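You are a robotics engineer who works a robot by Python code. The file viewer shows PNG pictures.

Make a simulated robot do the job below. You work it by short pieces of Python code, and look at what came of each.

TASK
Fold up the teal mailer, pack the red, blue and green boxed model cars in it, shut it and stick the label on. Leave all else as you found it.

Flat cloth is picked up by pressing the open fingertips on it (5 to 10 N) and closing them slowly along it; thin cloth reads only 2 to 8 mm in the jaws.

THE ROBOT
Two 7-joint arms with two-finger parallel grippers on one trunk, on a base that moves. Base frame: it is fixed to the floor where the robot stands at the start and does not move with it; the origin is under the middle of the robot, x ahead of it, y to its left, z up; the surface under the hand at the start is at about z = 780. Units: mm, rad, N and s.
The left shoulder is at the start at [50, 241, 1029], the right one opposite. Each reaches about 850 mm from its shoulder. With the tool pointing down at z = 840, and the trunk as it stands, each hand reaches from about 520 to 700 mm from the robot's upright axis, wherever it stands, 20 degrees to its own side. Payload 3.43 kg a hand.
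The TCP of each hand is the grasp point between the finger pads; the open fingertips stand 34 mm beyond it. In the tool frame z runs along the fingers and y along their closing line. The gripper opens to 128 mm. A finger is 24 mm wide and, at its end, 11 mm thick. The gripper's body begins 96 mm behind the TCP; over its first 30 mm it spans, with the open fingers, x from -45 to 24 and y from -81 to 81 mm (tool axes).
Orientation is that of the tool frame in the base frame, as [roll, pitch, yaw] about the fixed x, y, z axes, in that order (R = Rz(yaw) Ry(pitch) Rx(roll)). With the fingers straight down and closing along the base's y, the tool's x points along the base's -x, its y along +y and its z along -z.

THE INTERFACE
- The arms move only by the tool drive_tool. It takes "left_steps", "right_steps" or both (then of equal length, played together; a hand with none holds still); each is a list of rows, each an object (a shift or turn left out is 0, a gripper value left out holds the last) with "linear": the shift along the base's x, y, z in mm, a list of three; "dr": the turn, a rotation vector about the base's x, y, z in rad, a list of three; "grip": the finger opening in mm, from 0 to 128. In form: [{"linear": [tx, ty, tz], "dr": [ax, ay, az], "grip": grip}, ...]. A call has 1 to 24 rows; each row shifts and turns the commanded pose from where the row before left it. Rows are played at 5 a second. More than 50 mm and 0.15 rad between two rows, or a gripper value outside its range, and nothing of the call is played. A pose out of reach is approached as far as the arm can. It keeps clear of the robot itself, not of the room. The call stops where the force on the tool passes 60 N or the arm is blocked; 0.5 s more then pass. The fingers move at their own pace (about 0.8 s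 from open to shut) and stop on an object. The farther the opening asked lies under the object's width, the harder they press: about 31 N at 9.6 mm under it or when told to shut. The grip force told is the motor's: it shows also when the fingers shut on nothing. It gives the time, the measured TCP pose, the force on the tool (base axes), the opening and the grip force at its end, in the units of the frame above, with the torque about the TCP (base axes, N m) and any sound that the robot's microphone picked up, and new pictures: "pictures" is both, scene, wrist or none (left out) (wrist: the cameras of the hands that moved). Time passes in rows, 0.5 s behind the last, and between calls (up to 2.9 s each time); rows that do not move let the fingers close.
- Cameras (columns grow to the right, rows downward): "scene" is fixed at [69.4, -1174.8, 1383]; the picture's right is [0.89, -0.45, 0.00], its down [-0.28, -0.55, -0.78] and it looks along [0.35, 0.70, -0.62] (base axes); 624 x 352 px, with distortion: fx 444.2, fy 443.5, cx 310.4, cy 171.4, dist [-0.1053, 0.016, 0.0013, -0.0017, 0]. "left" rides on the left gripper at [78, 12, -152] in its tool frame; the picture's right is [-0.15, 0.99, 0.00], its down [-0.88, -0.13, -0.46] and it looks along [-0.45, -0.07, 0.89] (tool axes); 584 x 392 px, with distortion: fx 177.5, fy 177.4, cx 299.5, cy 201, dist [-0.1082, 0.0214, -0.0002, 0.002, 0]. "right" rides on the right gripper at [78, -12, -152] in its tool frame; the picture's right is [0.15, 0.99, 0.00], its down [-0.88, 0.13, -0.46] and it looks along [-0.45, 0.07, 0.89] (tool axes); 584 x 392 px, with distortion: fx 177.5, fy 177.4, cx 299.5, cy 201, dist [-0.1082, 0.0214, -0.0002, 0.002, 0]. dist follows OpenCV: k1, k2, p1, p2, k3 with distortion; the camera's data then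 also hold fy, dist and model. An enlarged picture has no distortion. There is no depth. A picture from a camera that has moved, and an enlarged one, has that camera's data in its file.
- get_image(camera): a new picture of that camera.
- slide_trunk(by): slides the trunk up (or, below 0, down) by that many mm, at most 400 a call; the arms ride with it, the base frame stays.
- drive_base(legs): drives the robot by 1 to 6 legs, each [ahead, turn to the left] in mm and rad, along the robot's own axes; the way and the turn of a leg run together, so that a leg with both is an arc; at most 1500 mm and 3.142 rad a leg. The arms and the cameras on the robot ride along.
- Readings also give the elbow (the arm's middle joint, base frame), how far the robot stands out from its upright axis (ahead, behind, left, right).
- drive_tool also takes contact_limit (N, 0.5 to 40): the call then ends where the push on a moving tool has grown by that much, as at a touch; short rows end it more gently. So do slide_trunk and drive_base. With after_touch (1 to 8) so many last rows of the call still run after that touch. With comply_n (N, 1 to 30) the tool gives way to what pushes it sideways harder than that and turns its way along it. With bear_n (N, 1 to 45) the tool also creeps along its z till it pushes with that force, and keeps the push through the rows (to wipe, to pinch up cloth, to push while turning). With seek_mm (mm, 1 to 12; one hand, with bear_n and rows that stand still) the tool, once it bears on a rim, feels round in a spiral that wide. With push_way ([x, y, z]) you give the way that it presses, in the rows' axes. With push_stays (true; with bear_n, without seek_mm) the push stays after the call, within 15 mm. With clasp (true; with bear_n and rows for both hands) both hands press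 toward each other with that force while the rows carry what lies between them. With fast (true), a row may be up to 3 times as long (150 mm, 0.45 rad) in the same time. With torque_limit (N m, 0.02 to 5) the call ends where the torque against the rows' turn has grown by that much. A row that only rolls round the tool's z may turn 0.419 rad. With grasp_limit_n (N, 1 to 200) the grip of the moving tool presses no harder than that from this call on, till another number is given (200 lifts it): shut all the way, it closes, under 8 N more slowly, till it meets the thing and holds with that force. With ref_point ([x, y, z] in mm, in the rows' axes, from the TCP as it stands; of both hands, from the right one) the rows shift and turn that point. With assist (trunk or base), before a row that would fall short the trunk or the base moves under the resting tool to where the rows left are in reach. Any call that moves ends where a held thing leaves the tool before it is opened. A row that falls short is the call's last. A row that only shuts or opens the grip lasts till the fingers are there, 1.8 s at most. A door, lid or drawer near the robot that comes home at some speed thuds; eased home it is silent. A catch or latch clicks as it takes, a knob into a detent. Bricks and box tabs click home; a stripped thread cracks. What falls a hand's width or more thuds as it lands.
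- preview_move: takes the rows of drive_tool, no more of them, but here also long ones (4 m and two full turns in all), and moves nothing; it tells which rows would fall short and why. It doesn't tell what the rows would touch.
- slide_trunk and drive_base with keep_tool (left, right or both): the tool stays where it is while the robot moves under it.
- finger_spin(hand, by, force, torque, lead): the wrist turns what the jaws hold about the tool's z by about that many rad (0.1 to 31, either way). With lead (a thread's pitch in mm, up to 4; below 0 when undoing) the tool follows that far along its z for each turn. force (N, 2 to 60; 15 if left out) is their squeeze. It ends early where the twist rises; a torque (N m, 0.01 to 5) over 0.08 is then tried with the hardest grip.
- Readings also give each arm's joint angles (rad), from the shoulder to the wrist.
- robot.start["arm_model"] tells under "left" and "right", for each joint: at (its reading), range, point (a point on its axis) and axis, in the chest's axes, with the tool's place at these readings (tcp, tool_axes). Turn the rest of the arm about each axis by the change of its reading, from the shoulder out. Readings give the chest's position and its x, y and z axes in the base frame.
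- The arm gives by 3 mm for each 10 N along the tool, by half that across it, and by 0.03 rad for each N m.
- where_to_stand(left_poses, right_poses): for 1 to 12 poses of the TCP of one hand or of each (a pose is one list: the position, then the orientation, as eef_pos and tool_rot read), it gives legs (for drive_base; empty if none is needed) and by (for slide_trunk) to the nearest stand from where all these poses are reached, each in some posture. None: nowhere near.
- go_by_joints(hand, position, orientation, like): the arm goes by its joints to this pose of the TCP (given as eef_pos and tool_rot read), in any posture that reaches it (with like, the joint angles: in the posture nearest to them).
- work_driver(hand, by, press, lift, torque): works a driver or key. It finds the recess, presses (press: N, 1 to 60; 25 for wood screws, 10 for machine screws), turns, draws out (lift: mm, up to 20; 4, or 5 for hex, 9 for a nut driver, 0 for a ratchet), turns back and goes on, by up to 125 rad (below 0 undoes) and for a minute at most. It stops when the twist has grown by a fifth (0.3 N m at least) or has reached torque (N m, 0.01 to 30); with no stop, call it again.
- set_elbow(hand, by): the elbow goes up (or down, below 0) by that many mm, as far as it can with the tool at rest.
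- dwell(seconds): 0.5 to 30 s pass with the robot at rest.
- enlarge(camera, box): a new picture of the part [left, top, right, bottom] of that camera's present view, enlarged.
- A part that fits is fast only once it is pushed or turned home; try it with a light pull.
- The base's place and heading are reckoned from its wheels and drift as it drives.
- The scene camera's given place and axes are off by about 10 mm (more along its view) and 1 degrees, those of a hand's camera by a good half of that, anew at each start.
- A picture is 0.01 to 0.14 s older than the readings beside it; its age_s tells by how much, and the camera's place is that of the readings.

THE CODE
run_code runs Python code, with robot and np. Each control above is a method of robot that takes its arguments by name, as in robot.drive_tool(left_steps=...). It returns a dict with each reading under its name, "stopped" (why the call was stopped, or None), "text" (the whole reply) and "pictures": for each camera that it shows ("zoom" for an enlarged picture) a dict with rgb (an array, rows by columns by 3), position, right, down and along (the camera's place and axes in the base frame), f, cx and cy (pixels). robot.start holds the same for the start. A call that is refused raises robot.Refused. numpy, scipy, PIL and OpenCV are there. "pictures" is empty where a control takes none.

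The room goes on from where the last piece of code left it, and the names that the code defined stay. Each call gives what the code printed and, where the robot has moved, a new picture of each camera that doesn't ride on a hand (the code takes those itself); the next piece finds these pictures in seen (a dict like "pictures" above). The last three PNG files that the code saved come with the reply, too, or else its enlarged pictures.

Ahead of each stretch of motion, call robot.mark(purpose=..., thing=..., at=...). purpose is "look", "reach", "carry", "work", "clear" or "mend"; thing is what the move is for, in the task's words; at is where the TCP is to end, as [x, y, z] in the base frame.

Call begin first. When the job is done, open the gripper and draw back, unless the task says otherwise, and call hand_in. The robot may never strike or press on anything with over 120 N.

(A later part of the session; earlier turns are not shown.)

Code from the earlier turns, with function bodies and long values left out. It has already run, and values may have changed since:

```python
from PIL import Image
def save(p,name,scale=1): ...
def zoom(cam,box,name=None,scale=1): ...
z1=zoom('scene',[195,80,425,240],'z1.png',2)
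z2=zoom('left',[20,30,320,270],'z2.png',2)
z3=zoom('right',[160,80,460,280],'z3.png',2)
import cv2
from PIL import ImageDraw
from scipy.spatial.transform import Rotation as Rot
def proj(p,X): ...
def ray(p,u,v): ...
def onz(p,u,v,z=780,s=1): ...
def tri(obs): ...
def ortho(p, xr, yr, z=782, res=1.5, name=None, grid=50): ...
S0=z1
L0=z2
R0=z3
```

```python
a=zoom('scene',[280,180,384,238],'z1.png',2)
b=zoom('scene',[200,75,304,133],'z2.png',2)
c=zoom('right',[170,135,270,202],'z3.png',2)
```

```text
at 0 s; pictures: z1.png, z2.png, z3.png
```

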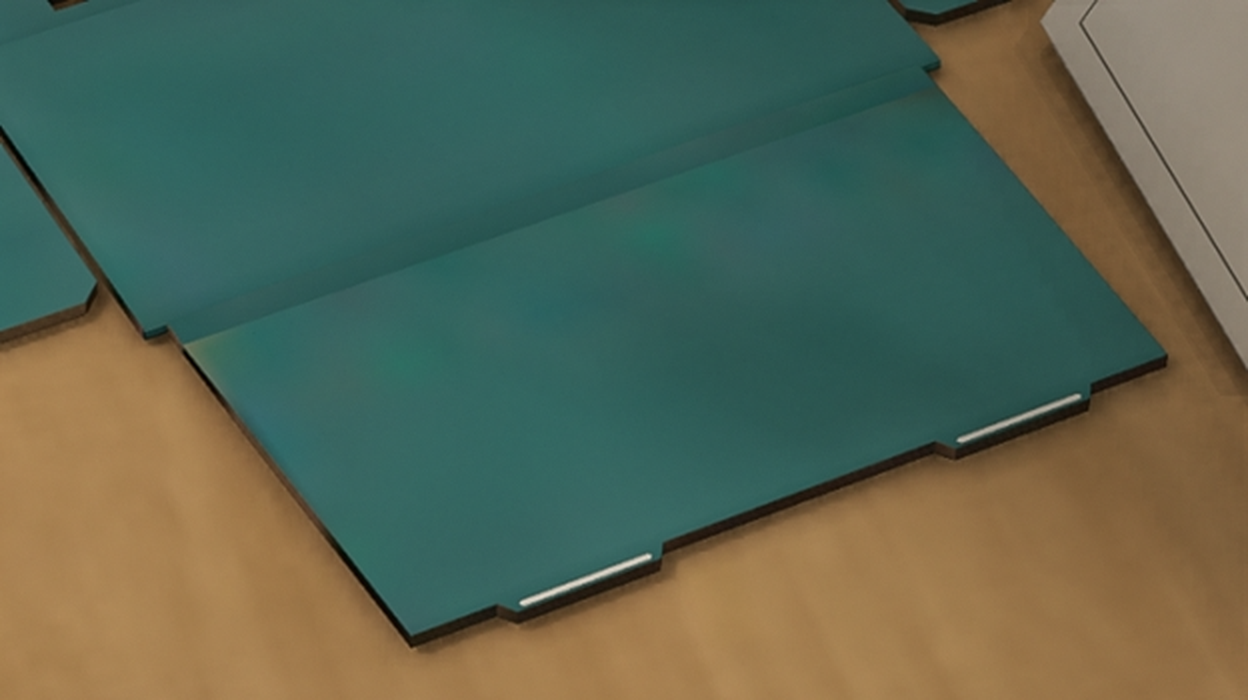

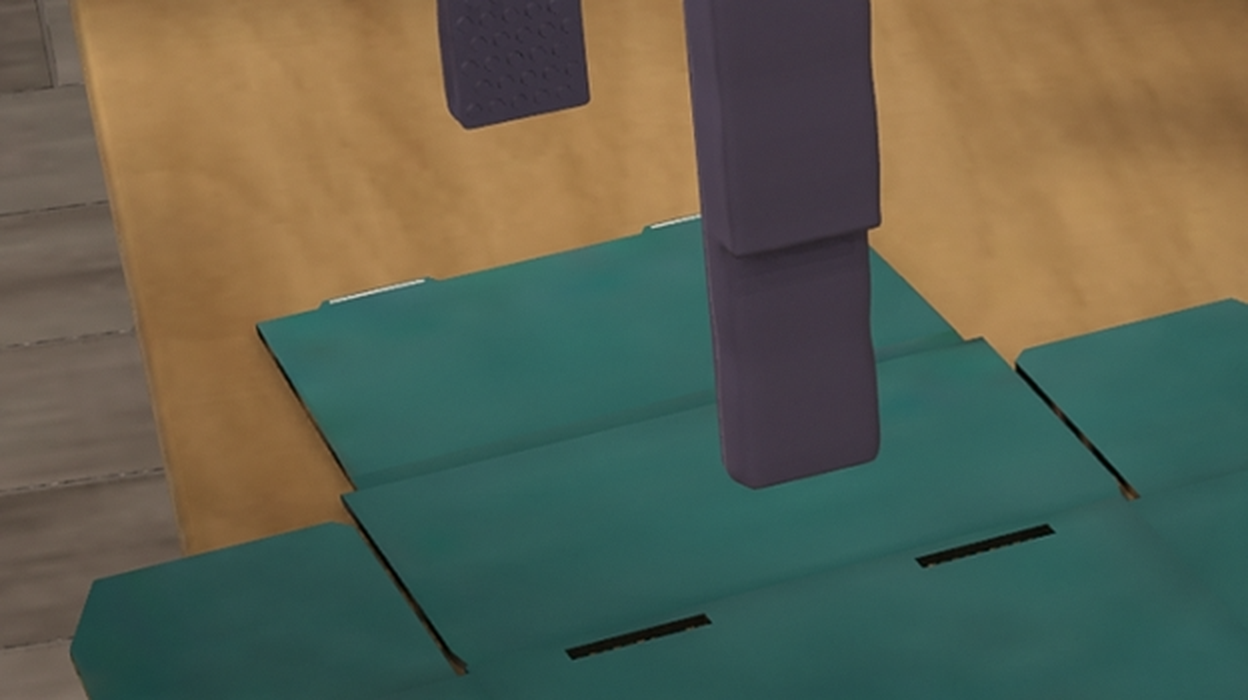

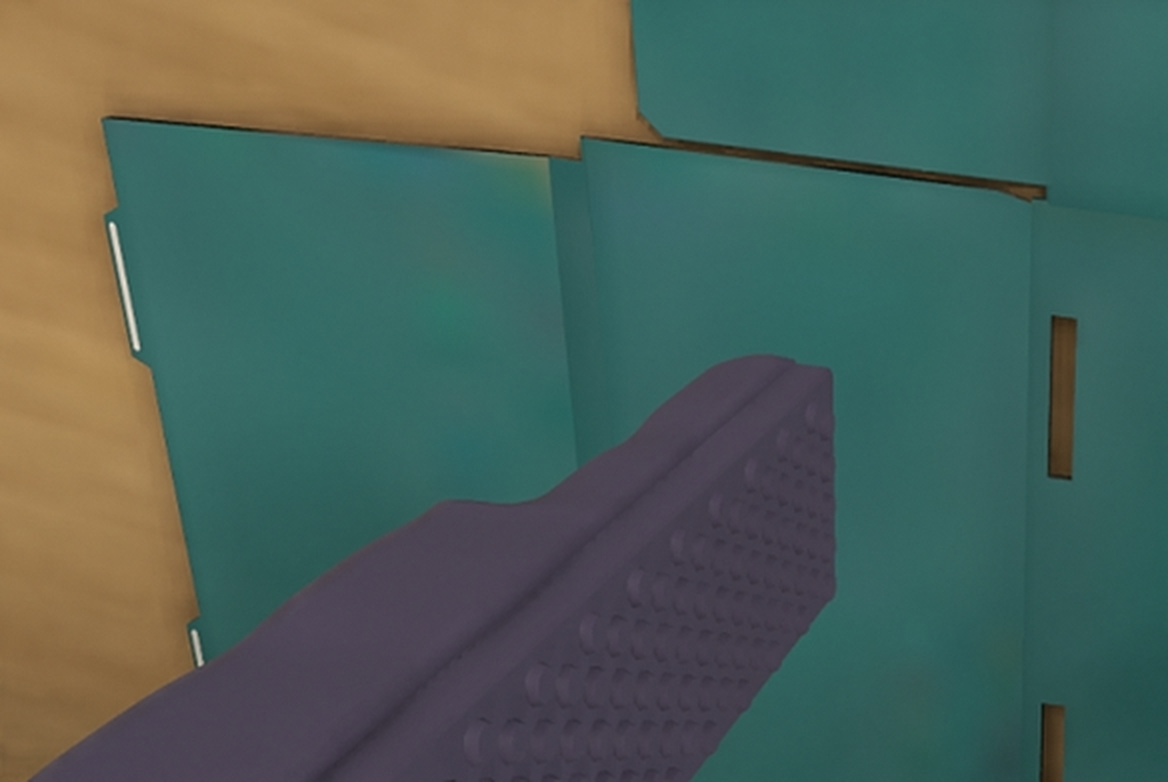

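```python
st=robot.start
def pose(r,h):
    return np.array(r[h+'_eef_pos'],float), Rot.from_euler('xyz',r[h+'_tool_rot']).as_matrix()
def tips(r,h):
    P,Rm=pose(r,h);o=r[h+'_opening']/2
    return np.array([P+Rm@np.array([sx*12,sy*(o+t),34]) for sy in(-1,1) for t in (0,11) for sx in(-1,1)])
def overlay(p,pts,name,scale=2,lines=None,col=(255,0,0)):
    im=Image.fromarray(np.asarray(p['rgb']).astype('uint8'));im=im.resize((im.width*scale,im.height*scale),Image.LANCZOS)
    d=ImageDraw.Draw(im)
    if pts is not None and len(pts):
        for i,(u,v) in enumerate((proj(p,pts)+.5)*scale-.5):
            d.ellipse([u-2,v-2,u+2,v+2],fill=col);d.text((u+3,v+3),str(i),fill=(255,255,0))
    if lines is not None:
        for l in lines:
            uv=(proj(p,l)+.5)*scale-.5
            d.line([tuple(x) for x in uv],fill=col,width=1)
    im.save(name)
T=np.vstack([tips(st,'left'),tips(st,'right')])
fs=zoom('scene',[200,55,320,122]);fr=zoom('right',[210,150,400,225]);fl=zoom('left',[210,140,400,225])
overlay(fs,T,'z1.png');overlay(fr,T[8:],'z2.png');overlay(fl,T[:8],'z3.png')
```

```text
at 0 s; pictures: z1.png, z2.png, z3.png
```

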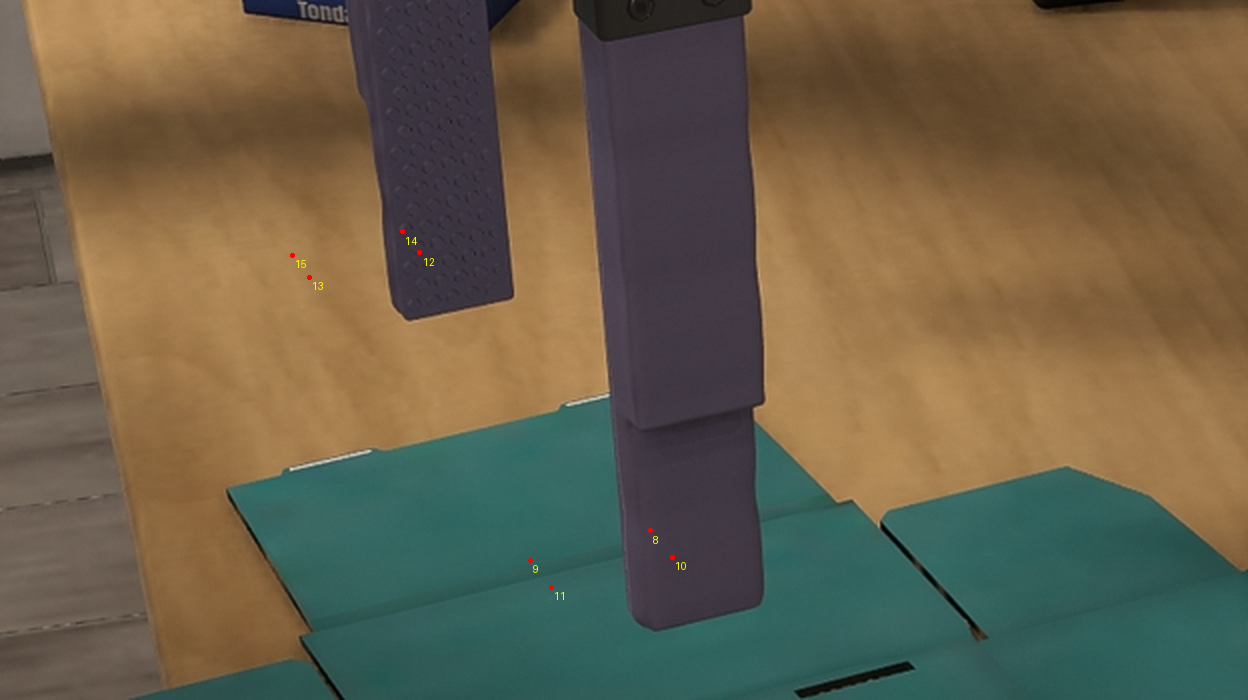

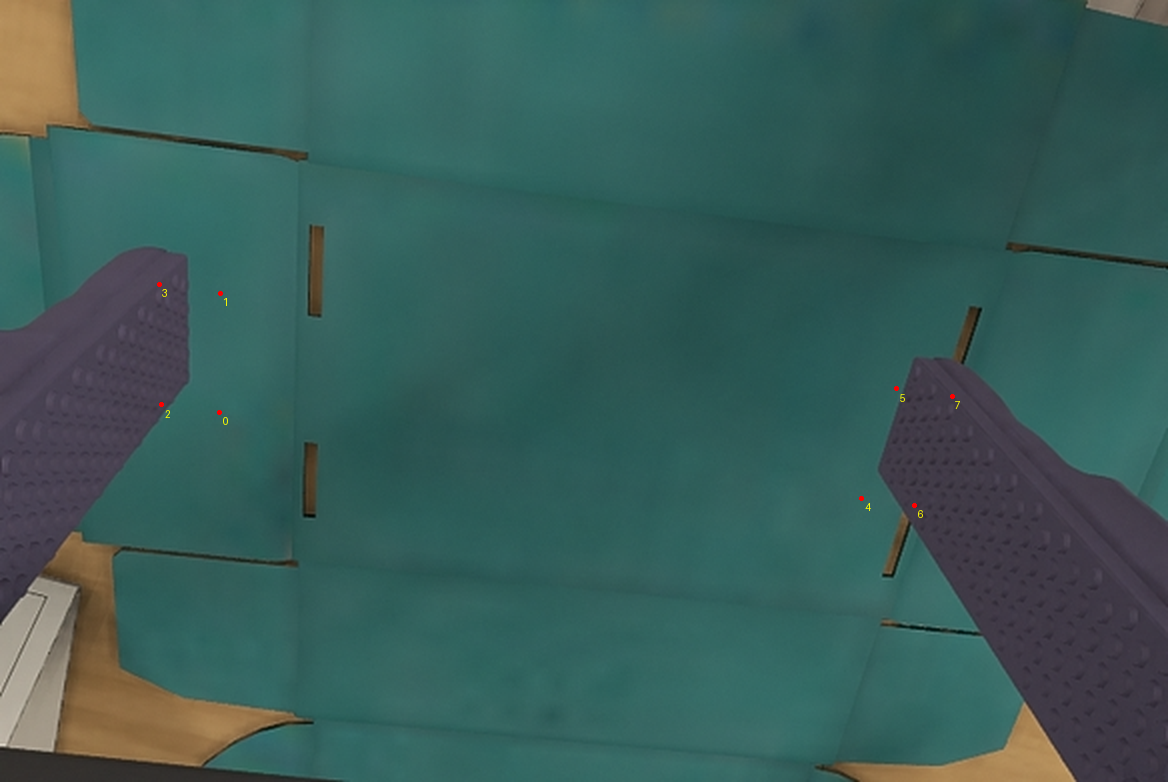

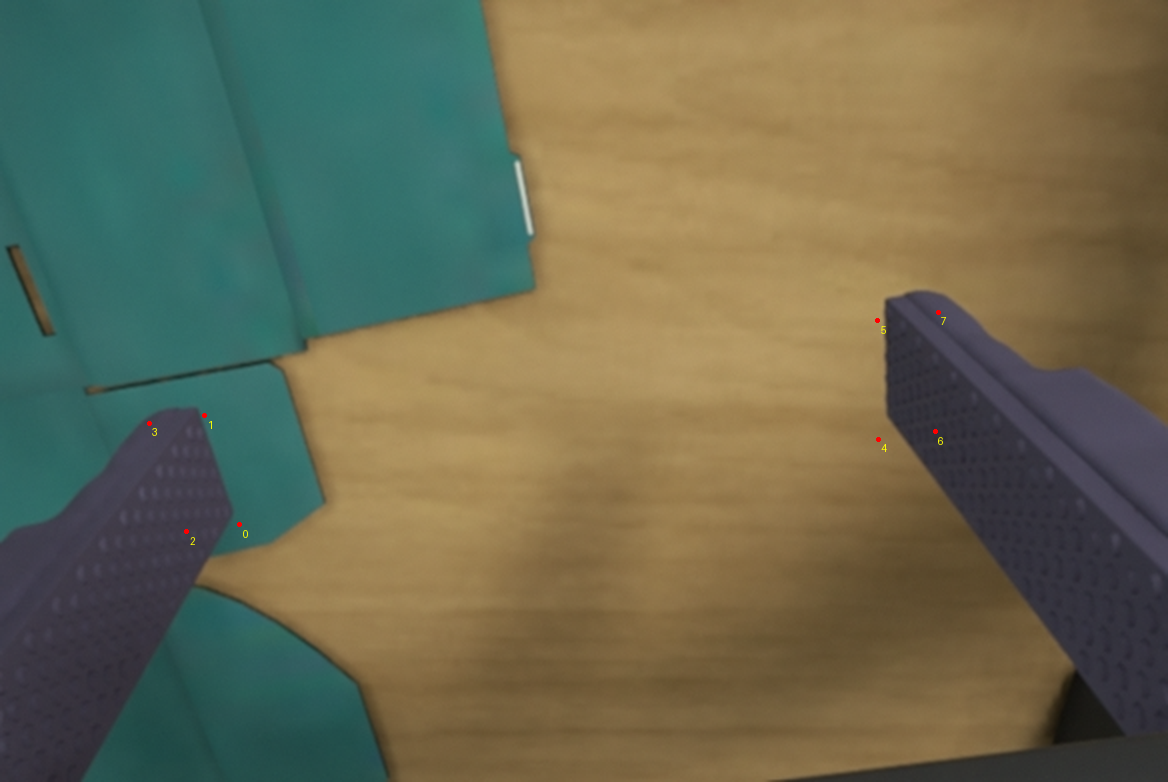

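```python
def mosaic_shots(cam,box,nx,ny):
    l,t,r,b=box;out=[]
    w=(r-l)/nx;h=(b-t)/ny
    for i in range(nx):
        for j in range(ny):
            out.append(zoom(cam,[int(l+i*w-4),int(t+j*h-4),int(l+(i+1)*w+4),int(t+(j+1)*h+4)]))
    return out
def mosaic(shots,xr,yr,z,res):
    xs=np.arange(xr[1],xr[0],-1/res);ys=np.arange(yr[1],yr[0],-1/res)
    XX,YY=np.meshgrid(xs,ys,indexing='ij');P=np.stack([XX.ravel(),YY.ravel(),np.full(XX.size,z)],1)
    acc=np.zeros((len(xs),len(ys),3));ww=np.zeros((len(xs),len(ys)))
    for p in shots:
        uv=proj(p,P).reshape(len(xs),len(ys),2).astype('float32');H,W=p['rgb'].shape[:2]
        w=np.clip(np.minimum(np.minimum(uv[...,0]-1,W-2-uv[...,0]),np.minimum(uv[...,1]-1,H-2-uv[...,1])),0,40)**2
        acc+=cv2.remap(np.asarray(p['rgb']).astype('uint8'),uv[...,0],uv[...,1],cv2.INTER_CUBIC)*w[...,None];ww+=w
    return (acc/np.maximum(ww,1e-6)[...,None]).astype('uint8')
sh={'scene':mosaic_shots('scene',[200,85,420,238],3,3),'right':mosaic_shots('right',[170,100,445,260],3,3),'left':mosaic_shots('left',[30,48,305,265],2,2)}
XR=(200,800);YR=(-690,-50);RES=2
mo={k:mosaic(v,XR,YR,783,RES) for k,v in sh.items()}
for i,k in enumerate(mo): Image.fromarray(mo[k]).save(f'z{i+1}.png')
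```

```text
at 0 s; pictures: z1.png, z2.png, z3.png
```

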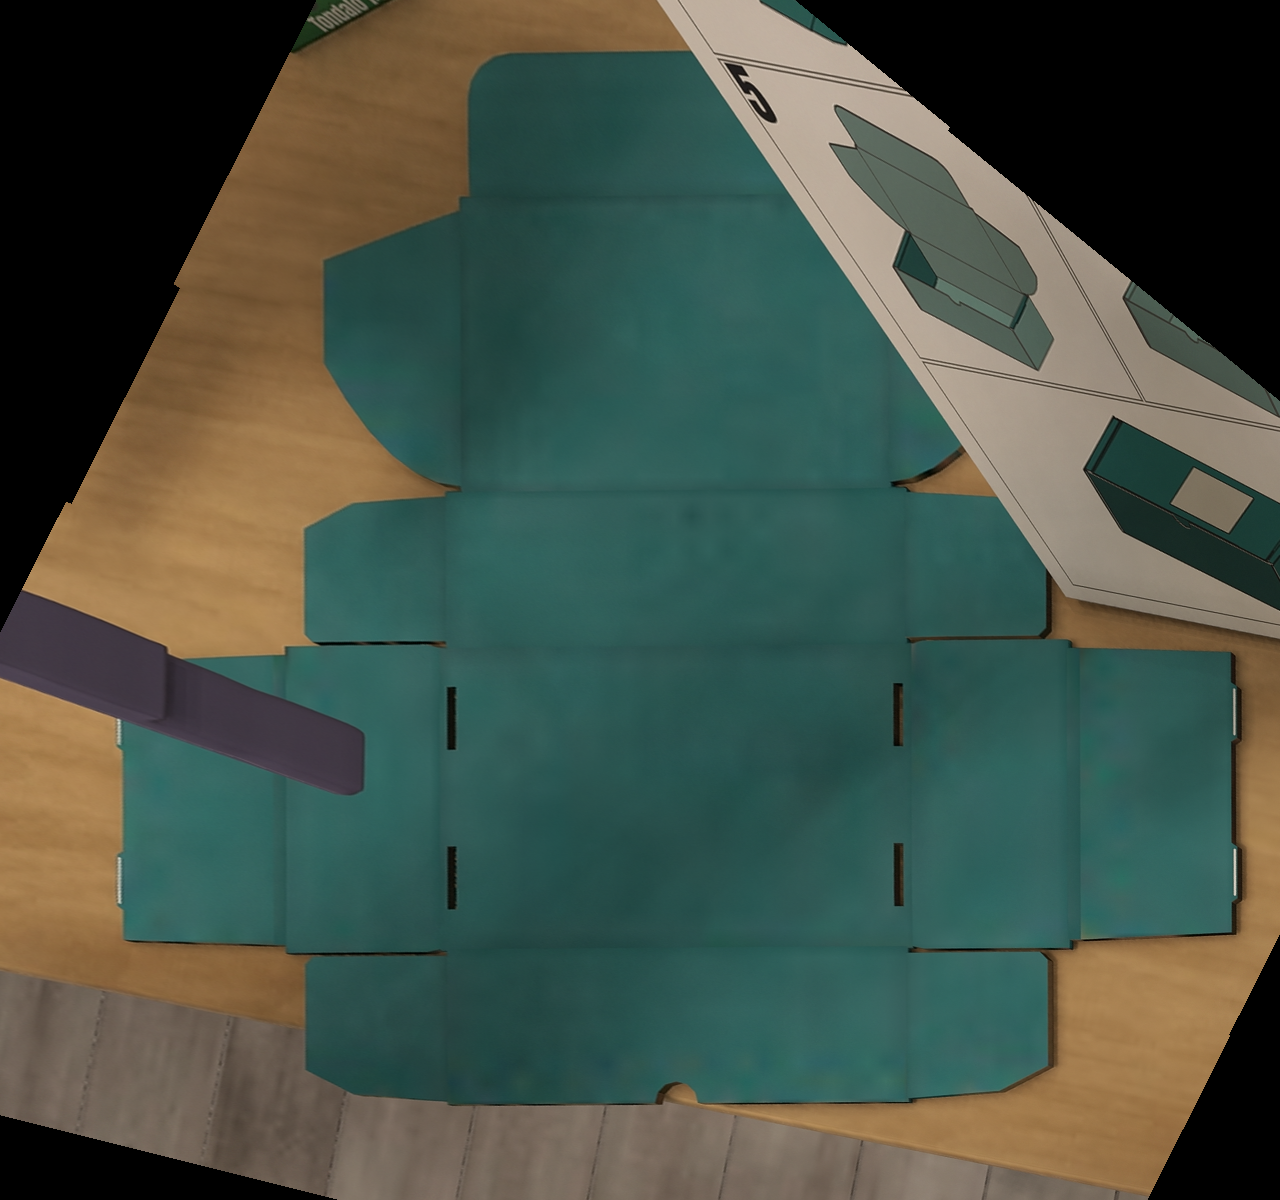

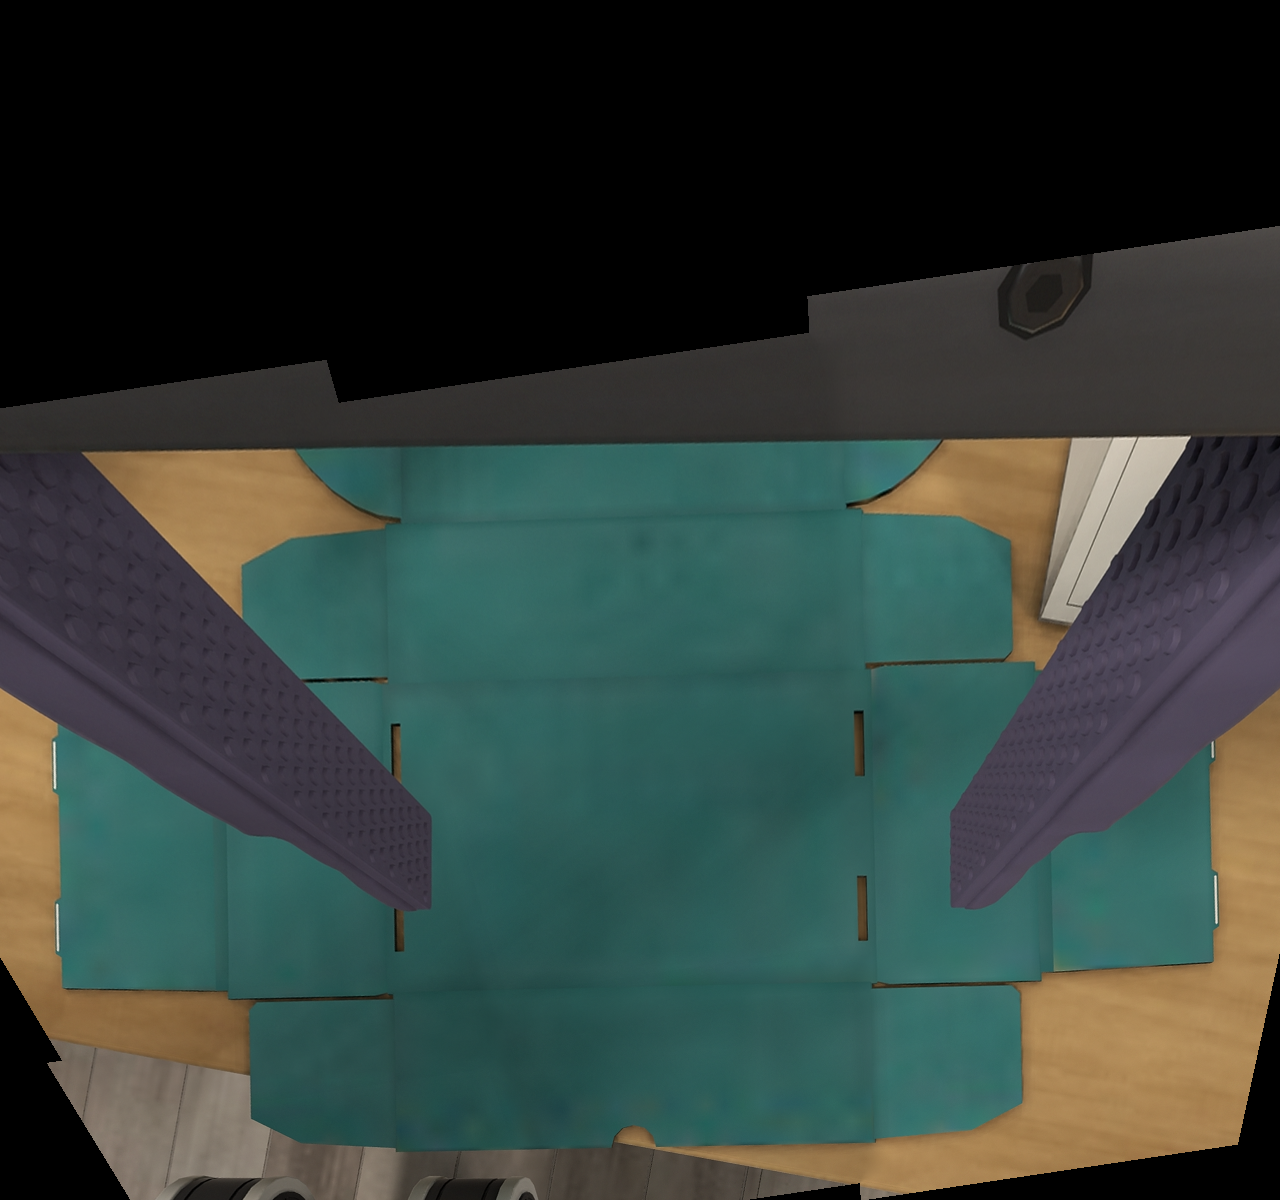

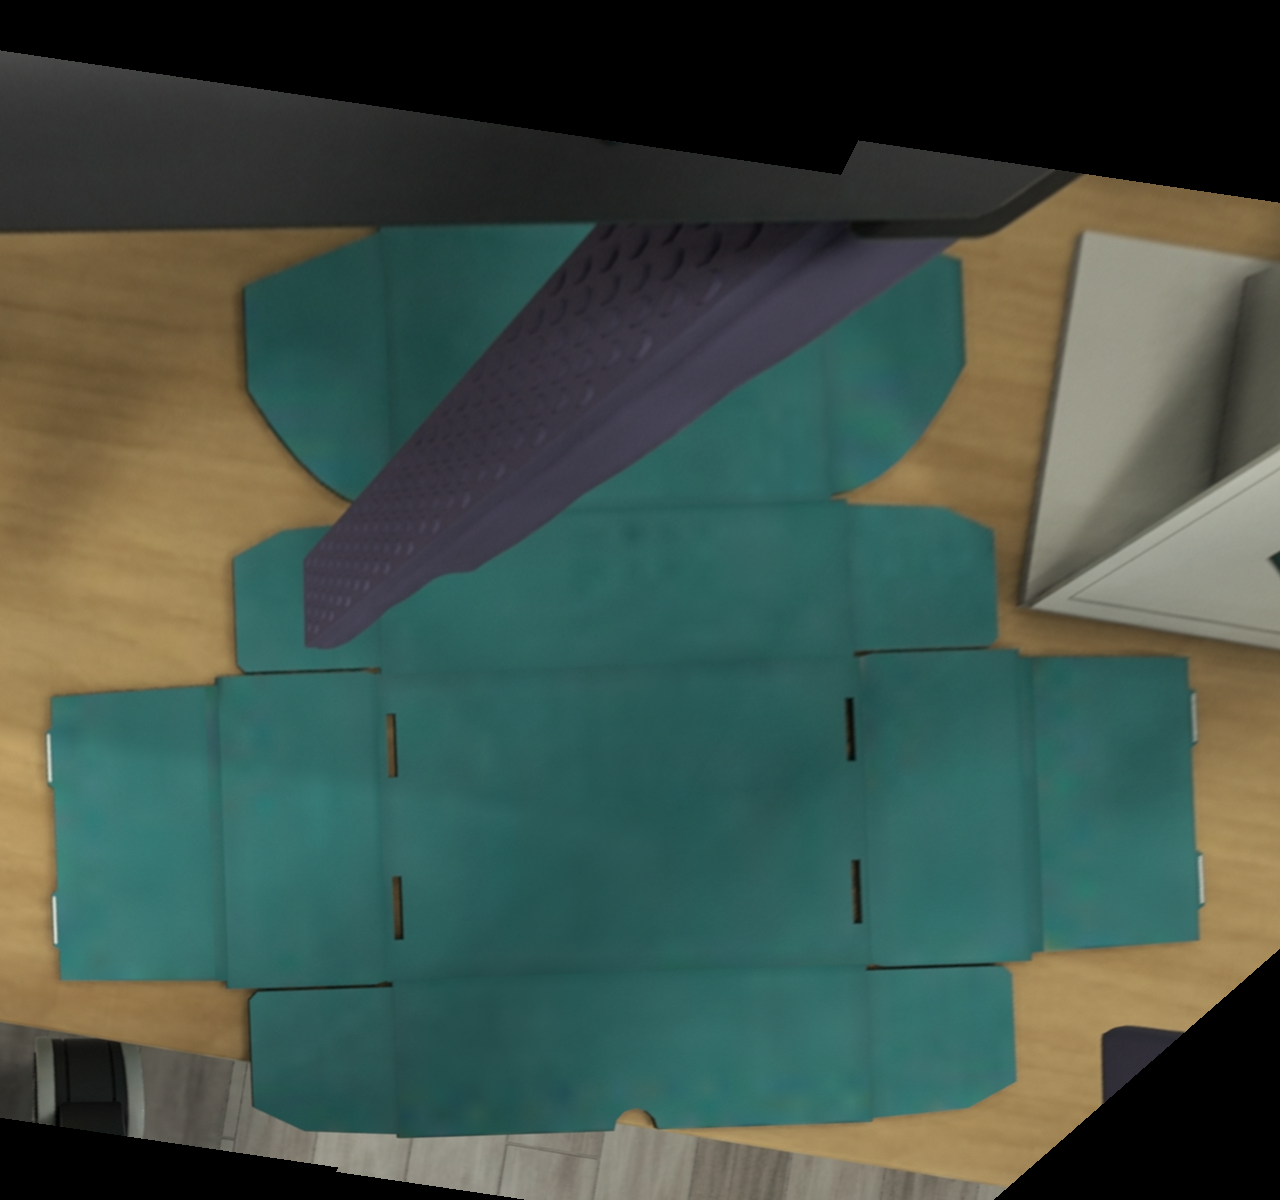

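```python
from scipy.optimize import least_squares
obs={'scene':[('A',1,1,124,939),('A',1,-1,1231,932),('A',-1,-1,1231,653),('B',1,1,287,952),('B',1,-1,1072,948),('B',-1,1,286,647),('B',-1,-1,1070,641),('C',1,1,449,1103),('C',1,-1,911,1101),('D',1,1,306,1070),('D',1,-1,1049,1067),('D',-1,1,305,528),('S',-1,1,452,718),('S',1,1,452,877),('S',-1,-1,898,714),('S',1,-1,898,874),('E',1,1,324,261),('F',1,1,324,361)],
'right':[('A',1,1,63,989),('A',1,-1,1212,961),('B',1,1,229,998),('B',1,-1,1041,980),('B',-1,-1,1034,662),('C',1,1,397,1151),('C',1,-1,875,1142),('D',1,1,251,1118),('D',1,-1,1022,1103),('D',-1,1,242,566),('D',-1,-1,1010,540),('S',-1,-1,859,743),('S',1,-1,862,908)],
'left':[('A',1,1,61,979),('A',1,-1,1198,940),('A',-1,1,51,697),('A',-1,-1,1187,658),('B',1,1,227,987),('B',1,-1,1031,960),('B',-1,1,217,677),('B',-1,-1,1017,650),('C',1,1,398,1137),('C',1,-1,873,1121),('D',1,1,253,1105),('D',1,-1,1015,1081),('D',-1,1,234,557),('D',-1,-1,993,530),('S',-1,1,392,745),('S',1,1,398,908),('S',-1,-1,850,729),('S',1,-1,857,891),('E',1,1,245,290),('E',1,-1,961,260),('F',1,1,247,388),('F',1,-1,965,366)]}
names=list('ABCDSEF');init={'A':(-70,285),'B':(-77,200),'C':(-157,118),'D':(-140,190),'S':(-40,114),'E':(280,180),'F':(230,180)}
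cams={'scene':fs,'right':fr,'left':fl}
def CM(p): return np.stack([p['right'],p['down'],p['along']],1).astype(float)
def nrm(p,X):
    c=(np.atleast_2d(X)-p['position'])@CM(p);return c[:,:2]/c[:,2:]
def corr(p,c):
    q=dict(p);M=CM(p);q['position']=np.asarray(p['position'])+M@c[:3];M2=M@Rot.from_rotvec(c[3:]).as_matrix()
    q['right'],q['down'],q['along']=M2.T;return q
mo2w=lambda c,r:np.array([XR[1]-r/RES,YR[1]-c/RES,783])
fobs={'scene':[('right',1,1,0,409,321),('right',-1,1,0,514,298),('right',1,-1,1,655,631),('right',-1,-1,1,763,606)],
'right':[('right',1,-1,0,187,256),('right',-1,-1,0,189,380),('right',1,1,0,914,358),('right',-1,1,0,878,469)],
'left':[('left',1,-1,0,198,408),('left',-1,-1,0,233,512),('left',1,1,0,885,299),('left',-1,1,0,887,414)]}
def res(x):
    r=[];bx,by,th,z=x[18:22];sp=dict(zip(names,x[22:36].reshape(-1,2)));tz,hw,hg,tt=x[36:40]
    for i,k in enumerate(cams):
        c=x[6*i:6*i+6];p=cams[k];q=corr(p,c)
        r+=list(c[:3]/(10 if k=='scene' else 4))+list(c[3:]/(0.015 if k=='scene' else 0.008))
        for n,sx,sy,cc,rr in obs[k]:
            X,Y=sp[n]*[sx,sy];W=np.array([bx+X*np.cos(th)-Y*np.sin(th),by+X*np.sin(th)+Y*np.cos(th),z])
            r+=list((nrm(q,W)-nrm(p,mo2w(cc,rr)))[0]*np.linalg.norm(W-p['position'])/0.5)
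        for h,sx,sy,o,u,v in fobs[k]:
            P,Rm=pose(st,h);W=P+Rm@np.array([sx*hw,sy*(hg+o*tt),tz])
            r+=list((proj(q,W)[0]-[(u+.5)/2-.5,(v+.5)/2-.5])/p['f']*np.linalg.norm(W-p['position'])/0.5)
    r+=[(z-783)/4,(tz-34)/1,(hw-12)/1,(hg-64)/1,(tt-11)/2]
    return np.array(r)
x0=np.r_[np.zeros(18),384,-366,0.02,783,np.array([init[n] for n in names]).ravel(),34,12,64,11]
s=least_squares(res,x0,x_scale='jac');x=s.x
sd=np.sqrt(np.diag(np.linalg.inv(s.jac.T@s.jac)))
np.set_printoptions(precision=4)
print(x[:18].reshape(3,6));print(x[18:22],sd[18:22]);print(dict(zip(names,x[22:36].reshape(-1,2).round(1).tolist())),x[36:],np.sqrt(np.mean(s.fun**2)),np.abs(s.fun).max())
np.set_printoptions(precision=1)
CAL={k:x[6*i:6*i+6].copy() for i,k in enumerate(cams)}
```

```text
[[-4.9946 -5.8915  4.6707  0.0057 -0.0153 -0.0067]
 [-1.332   4.6296 10.3329 -0.003   0.0114  0.0074]
 [ 0.57    2.3731  1.7059 -0.0046 -0.0041  0.0148]]
[ 390.9159 -360.4147    0.019   782.7897] [0.3292 0.3782 0.0012 1.029 ]
{'A': [-70.4, 283.0], 'B': [-77.4, 199.9], 'C': [-154.8, 117.9], 'D': [-137.2, 189.5], 'S': [-40.5, 114.1], 'E': [272.5, 178.8], 'F': [221.1, 179.5]} [33.4338 11.3231 64.8395  9.1423] 0.8025744815479042 2.5832191828956153
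at 0 s; pictures: none, as the robot has not moved
```

```python
_zoom=zoom
def zoom(cam,box,name=None,scale=2):
    z=corr(robot.enlarge(camera=cam,box=[int(b) for b in box])['pictures']['zoom'],CAL[cam])
    if name: save(z,name,scale)
    return z
def shot(cam,name=None,scale=2):
    z=corr(robot.get_image(camera=cam)['pictures'][cam],CAL[cam])
    if name: save(z,name,scale)
    return z
S=shot('scene');Lc=shot('left');Rc=shot('right')
ortho(S,(0,1100),(-1000,400),z=780,res=0.9,name='z1.png',grid=100)
ortho(Lc,(0,1100),(-1000,400),z=780,res=0.9,name='z2.png',grid=100)
ortho(Rc,(0,1100),(-1200,400),z=780,res=0.8,name='z3.png',grid=100)
```

```text
at 0 s; pictures: z1.png, z2.png, z3.png
```

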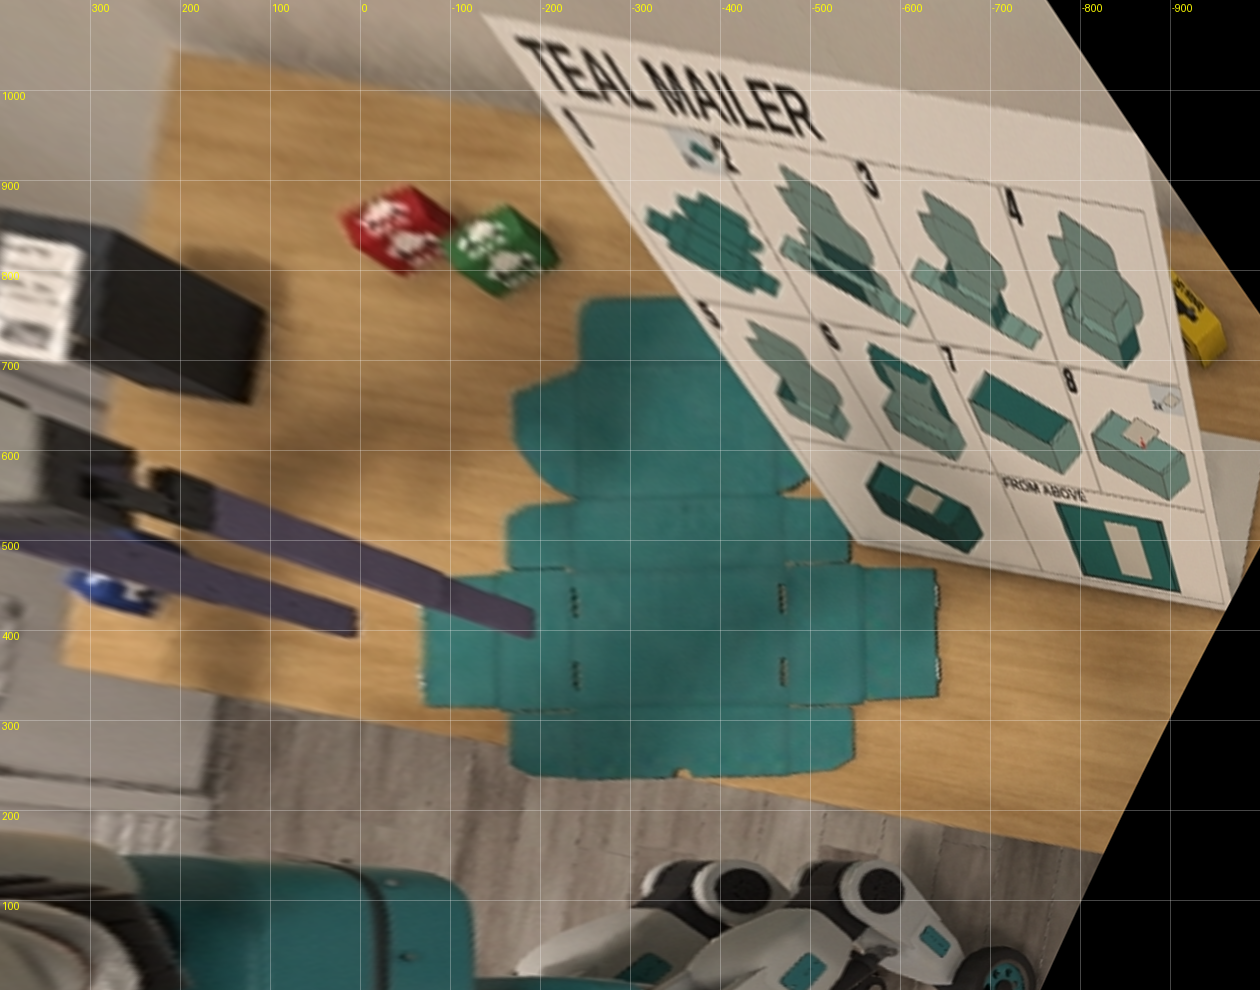

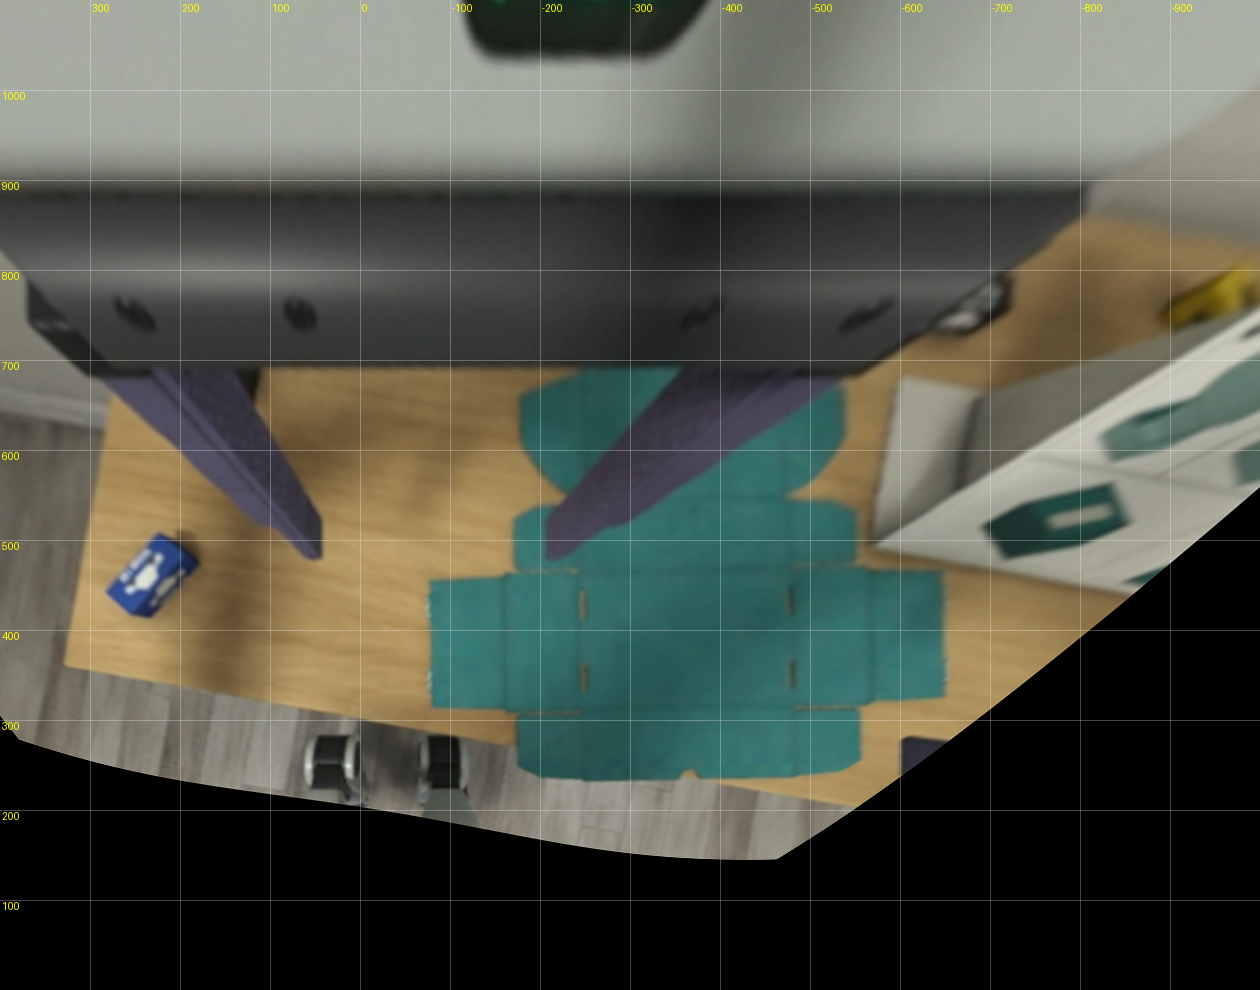

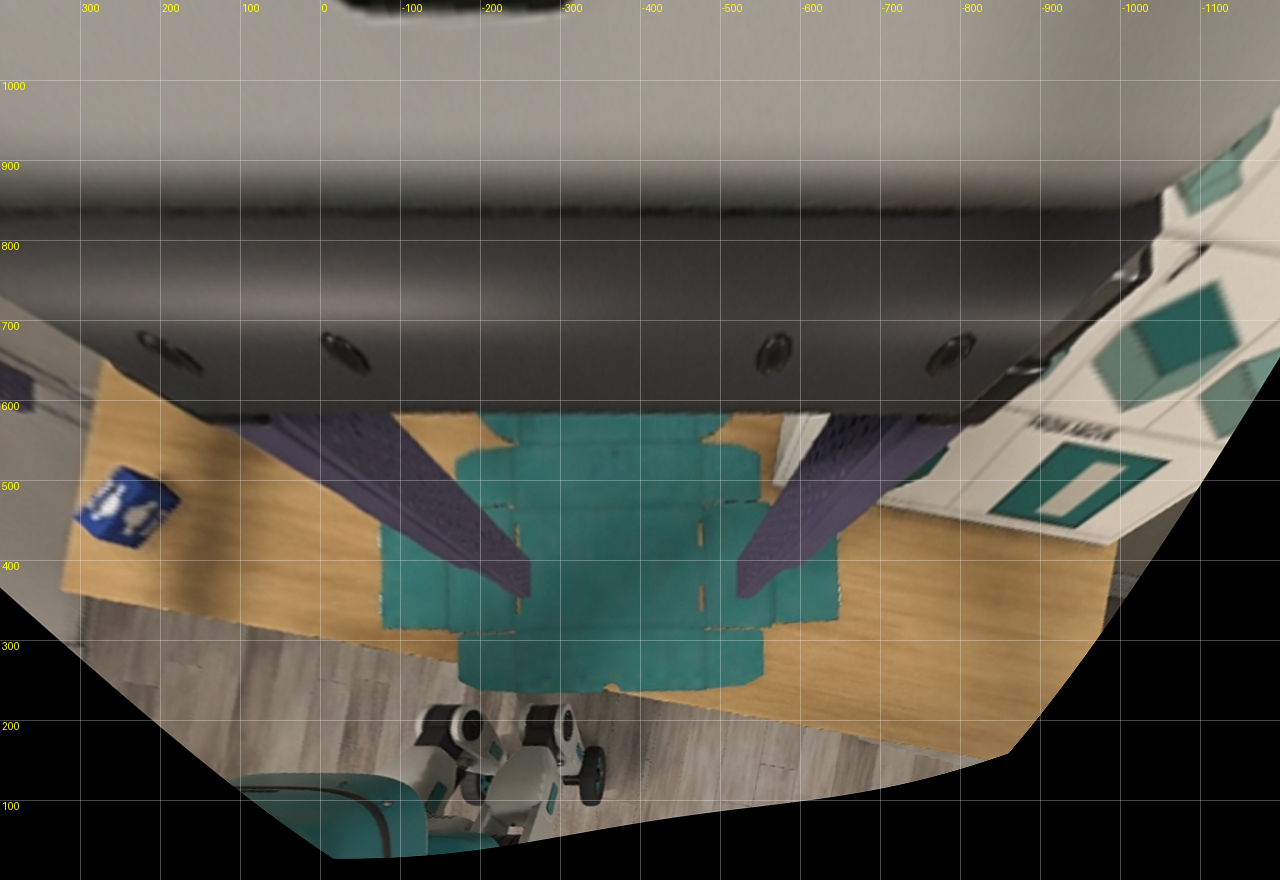

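```python
AM=robot.start['arm_model']
def fk(h,q,chest=None,axes=None):
    m=AM[h];T=np.eye(4);pts=[]
    for i in range(7):
        p=np.array(m['point'][i]);a=np.array(m['axis'][i]);a=a/np.linalg.norm(a)
        pts.append((T@np.r_[p,1])[:3])
        Rm=Rot.from_rotvec(a*(q[i]-m['at'][i])).as_matrix();Ti=np.eye(4);Ti[:3,:3]=Rm;Ti[:3,3]=p-Rm@p;T=T@Ti
    P=(T@np.r_[m['tcp'],1])[:3];Rm=T[:3,:3]@np.array(m['tool_axes']).T
    c=np.array(st['chest position'] if chest is None else chest);A=np.array(st['chest axes'] if axes is None else axes).T
    return c+A@P,A@Rm,np.array([c+A@p for p in pts])
def ik(h,P,Rm,q0,chest=None,axes=None,w=0.02):
    lo,hi=np.array(AM[h]['range']).T
    def f(q):
        p,r,_=fk(h,q,chest,axes);return np.r_[(p-P)/100,Rot.from_matrix(r@Rm.T).as_rotvec()*2,w*(q-q0)]
    s=least_squares(f,np.clip(q0,lo+.03,hi-.03),bounds=(lo+.02,hi-.02));return s.x,np.linalg.norm(s.fun[:3])*100,np.linalg.norm(s.fun[3:6])/2
R0_=np.diag([-1.,1,-1])
def Rx(a):return Rot.from_rotvec([np.radians(a),0,0]).as_matrix()
def Ry(a):return Rot.from_rotvec([0,np.radians(a),0]).as_matrix()
def Rz(a):return Rot.from_rotvec([0,0,np.radians(a)]).as_matrix()
BOX={'o':np.array([374,-150,780.]),'th':np.degrees(-0.18)}
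def B(X,Y,Z): return BOX['o']+Rz(BOX['th'])@np.array([X,Y,Z],float)
def toB(P): return (np.asarray(P,float)-BOX['o'])@Rz(BOX['th'])
def ori(yaw=0,fwd=0,left=0):
    # yaw about the tool's own axis; then the fingers are tipped to point forward (+X) and to the left (+Y), box frame
    return Rz(BOX['th'])@Rx(left)@Ry(-fwd)@Rz(yaw)@R0_
def tcp(tip,Rm): return np.asarray(tip)-34*Rm[:,2]
def longrows(h,wps,r=None):
    P,Rm=pose(r or st,h);rows=[]
    for p,q in wps:
        rows.append({'linear':list(map(float,p-P)),'dr':list(map(float,Rot.from_matrix(q@Rm.T).as_rotvec()))});P,Rm=p,q
    return rows
def pv(h,wps):
    o=robot.preview_move(**{h+'_steps':longrows(h,wps)});return o
def W(X,Y,Z,yaw=0,fwd=0,left=0):
    Rm=ori(yaw,fwd,left);return tcp(B(X,Y,Z),Rm),Rm
o=pv('left',[W(10,0,60),W(10,0,3)]);print(o.keys());print(o['text'])
print(pv('left',[W(10,0,60),W(10,0,3,fwd=30)])['text'])
print(pv('right',[W(-165,-90,60,fwd=40),W(-150,-90,-25,fwd=40)])['text'])
print(pv('right',[W(247,-190,60),W(247,-190,1)])['text'])
print(pv('right',[W(0,-300,60),W(0,-300,1)])['text'])
print(pv('left',[W(0,300,60),W(0,300,1)])['text'])
```

```text
dict_keys(['stopped', 'text', 'every row is in reach', 'pictures'])
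every row is in reach
every row is in reach
right hand would fall short: row 1, 2 (row 1: joint 4 at its end (1 is at the shoulder); short by 174.0 mm and 0.471 rad; no clear posture reaches the last pose from here; it does with the base -100.0 mm ahead and 0.0 to the left and the trunk moved by 150.0; with assist the robot looks for a place from which the rows are in reach)
every row is in reach
every row is in reach
every row is in reach
at 0 s; pictures: scene
```

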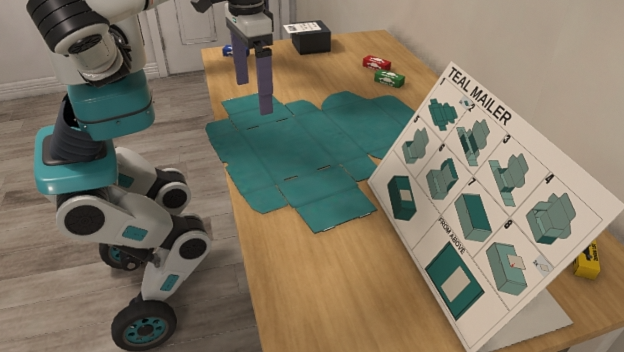

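```python
zc=zoom('scene',[330,35,430,100],'z1.png')
for n,(u,v) in {'g near-left':(556,497),'g near-right':(817,573),'g far-right':(874,525),'r left':(437,340),'r far right':(729,375)}.items(): print(n,onz(zc,u,v,780,2))
# height of green car
g=onz(zc,817,573,780,2);d=ray(zc,826.5/2-.5,489.5/2-.5);o=zc['position'];t=np.dot(g[:2]-o[:2],d[:2])/np.dot(d[:2],d[:2]);print('top',o+t*d)
sh2=[corr(p,CAL['scene']) for p in sh['scene']]
m=mosaic(sh2,(200,800),(-690,-50),782.8,2)
M=Image.fromarray(m).rotate(np.degrees(-0.019),center=((-50+360.4)*2,(800-390.9)*2),resample=Image.BICUBIC)
d=ImageDraw.Draw(M,'RGBA');cx,cy=(-50+360.4)*2,(800-390.9)*2
for X in range(-150,400,50): d.line([(0,cy-2*X),(1280,cy-2*X)],fill=(255,255,255,50));d.text((2,cy-2*X),str(X),fill='yellow')
for Y in range(-300,301,50): d.line([(cx-2*Y,0),(cx-2*Y,1200)],fill=(255,255,255,50));d.text((cx-2*Y,2),str(Y),fill='yellow')
M.save('z2.png');print(cx,cy)
```

```text
g near-left [ 769.  -153.4  780. ]
g near-right [ 809.4 -225.9  780. ]
g far-right [ 841.  -208.7  780. ]
r left [793.4 -46.8 780. ]
r far right [ 859.8 -107.4  780. ]
top [ 809.  -225.6  805.7]
620.8 818.2
at 0 s; pictures: z1.png, z2.png
```

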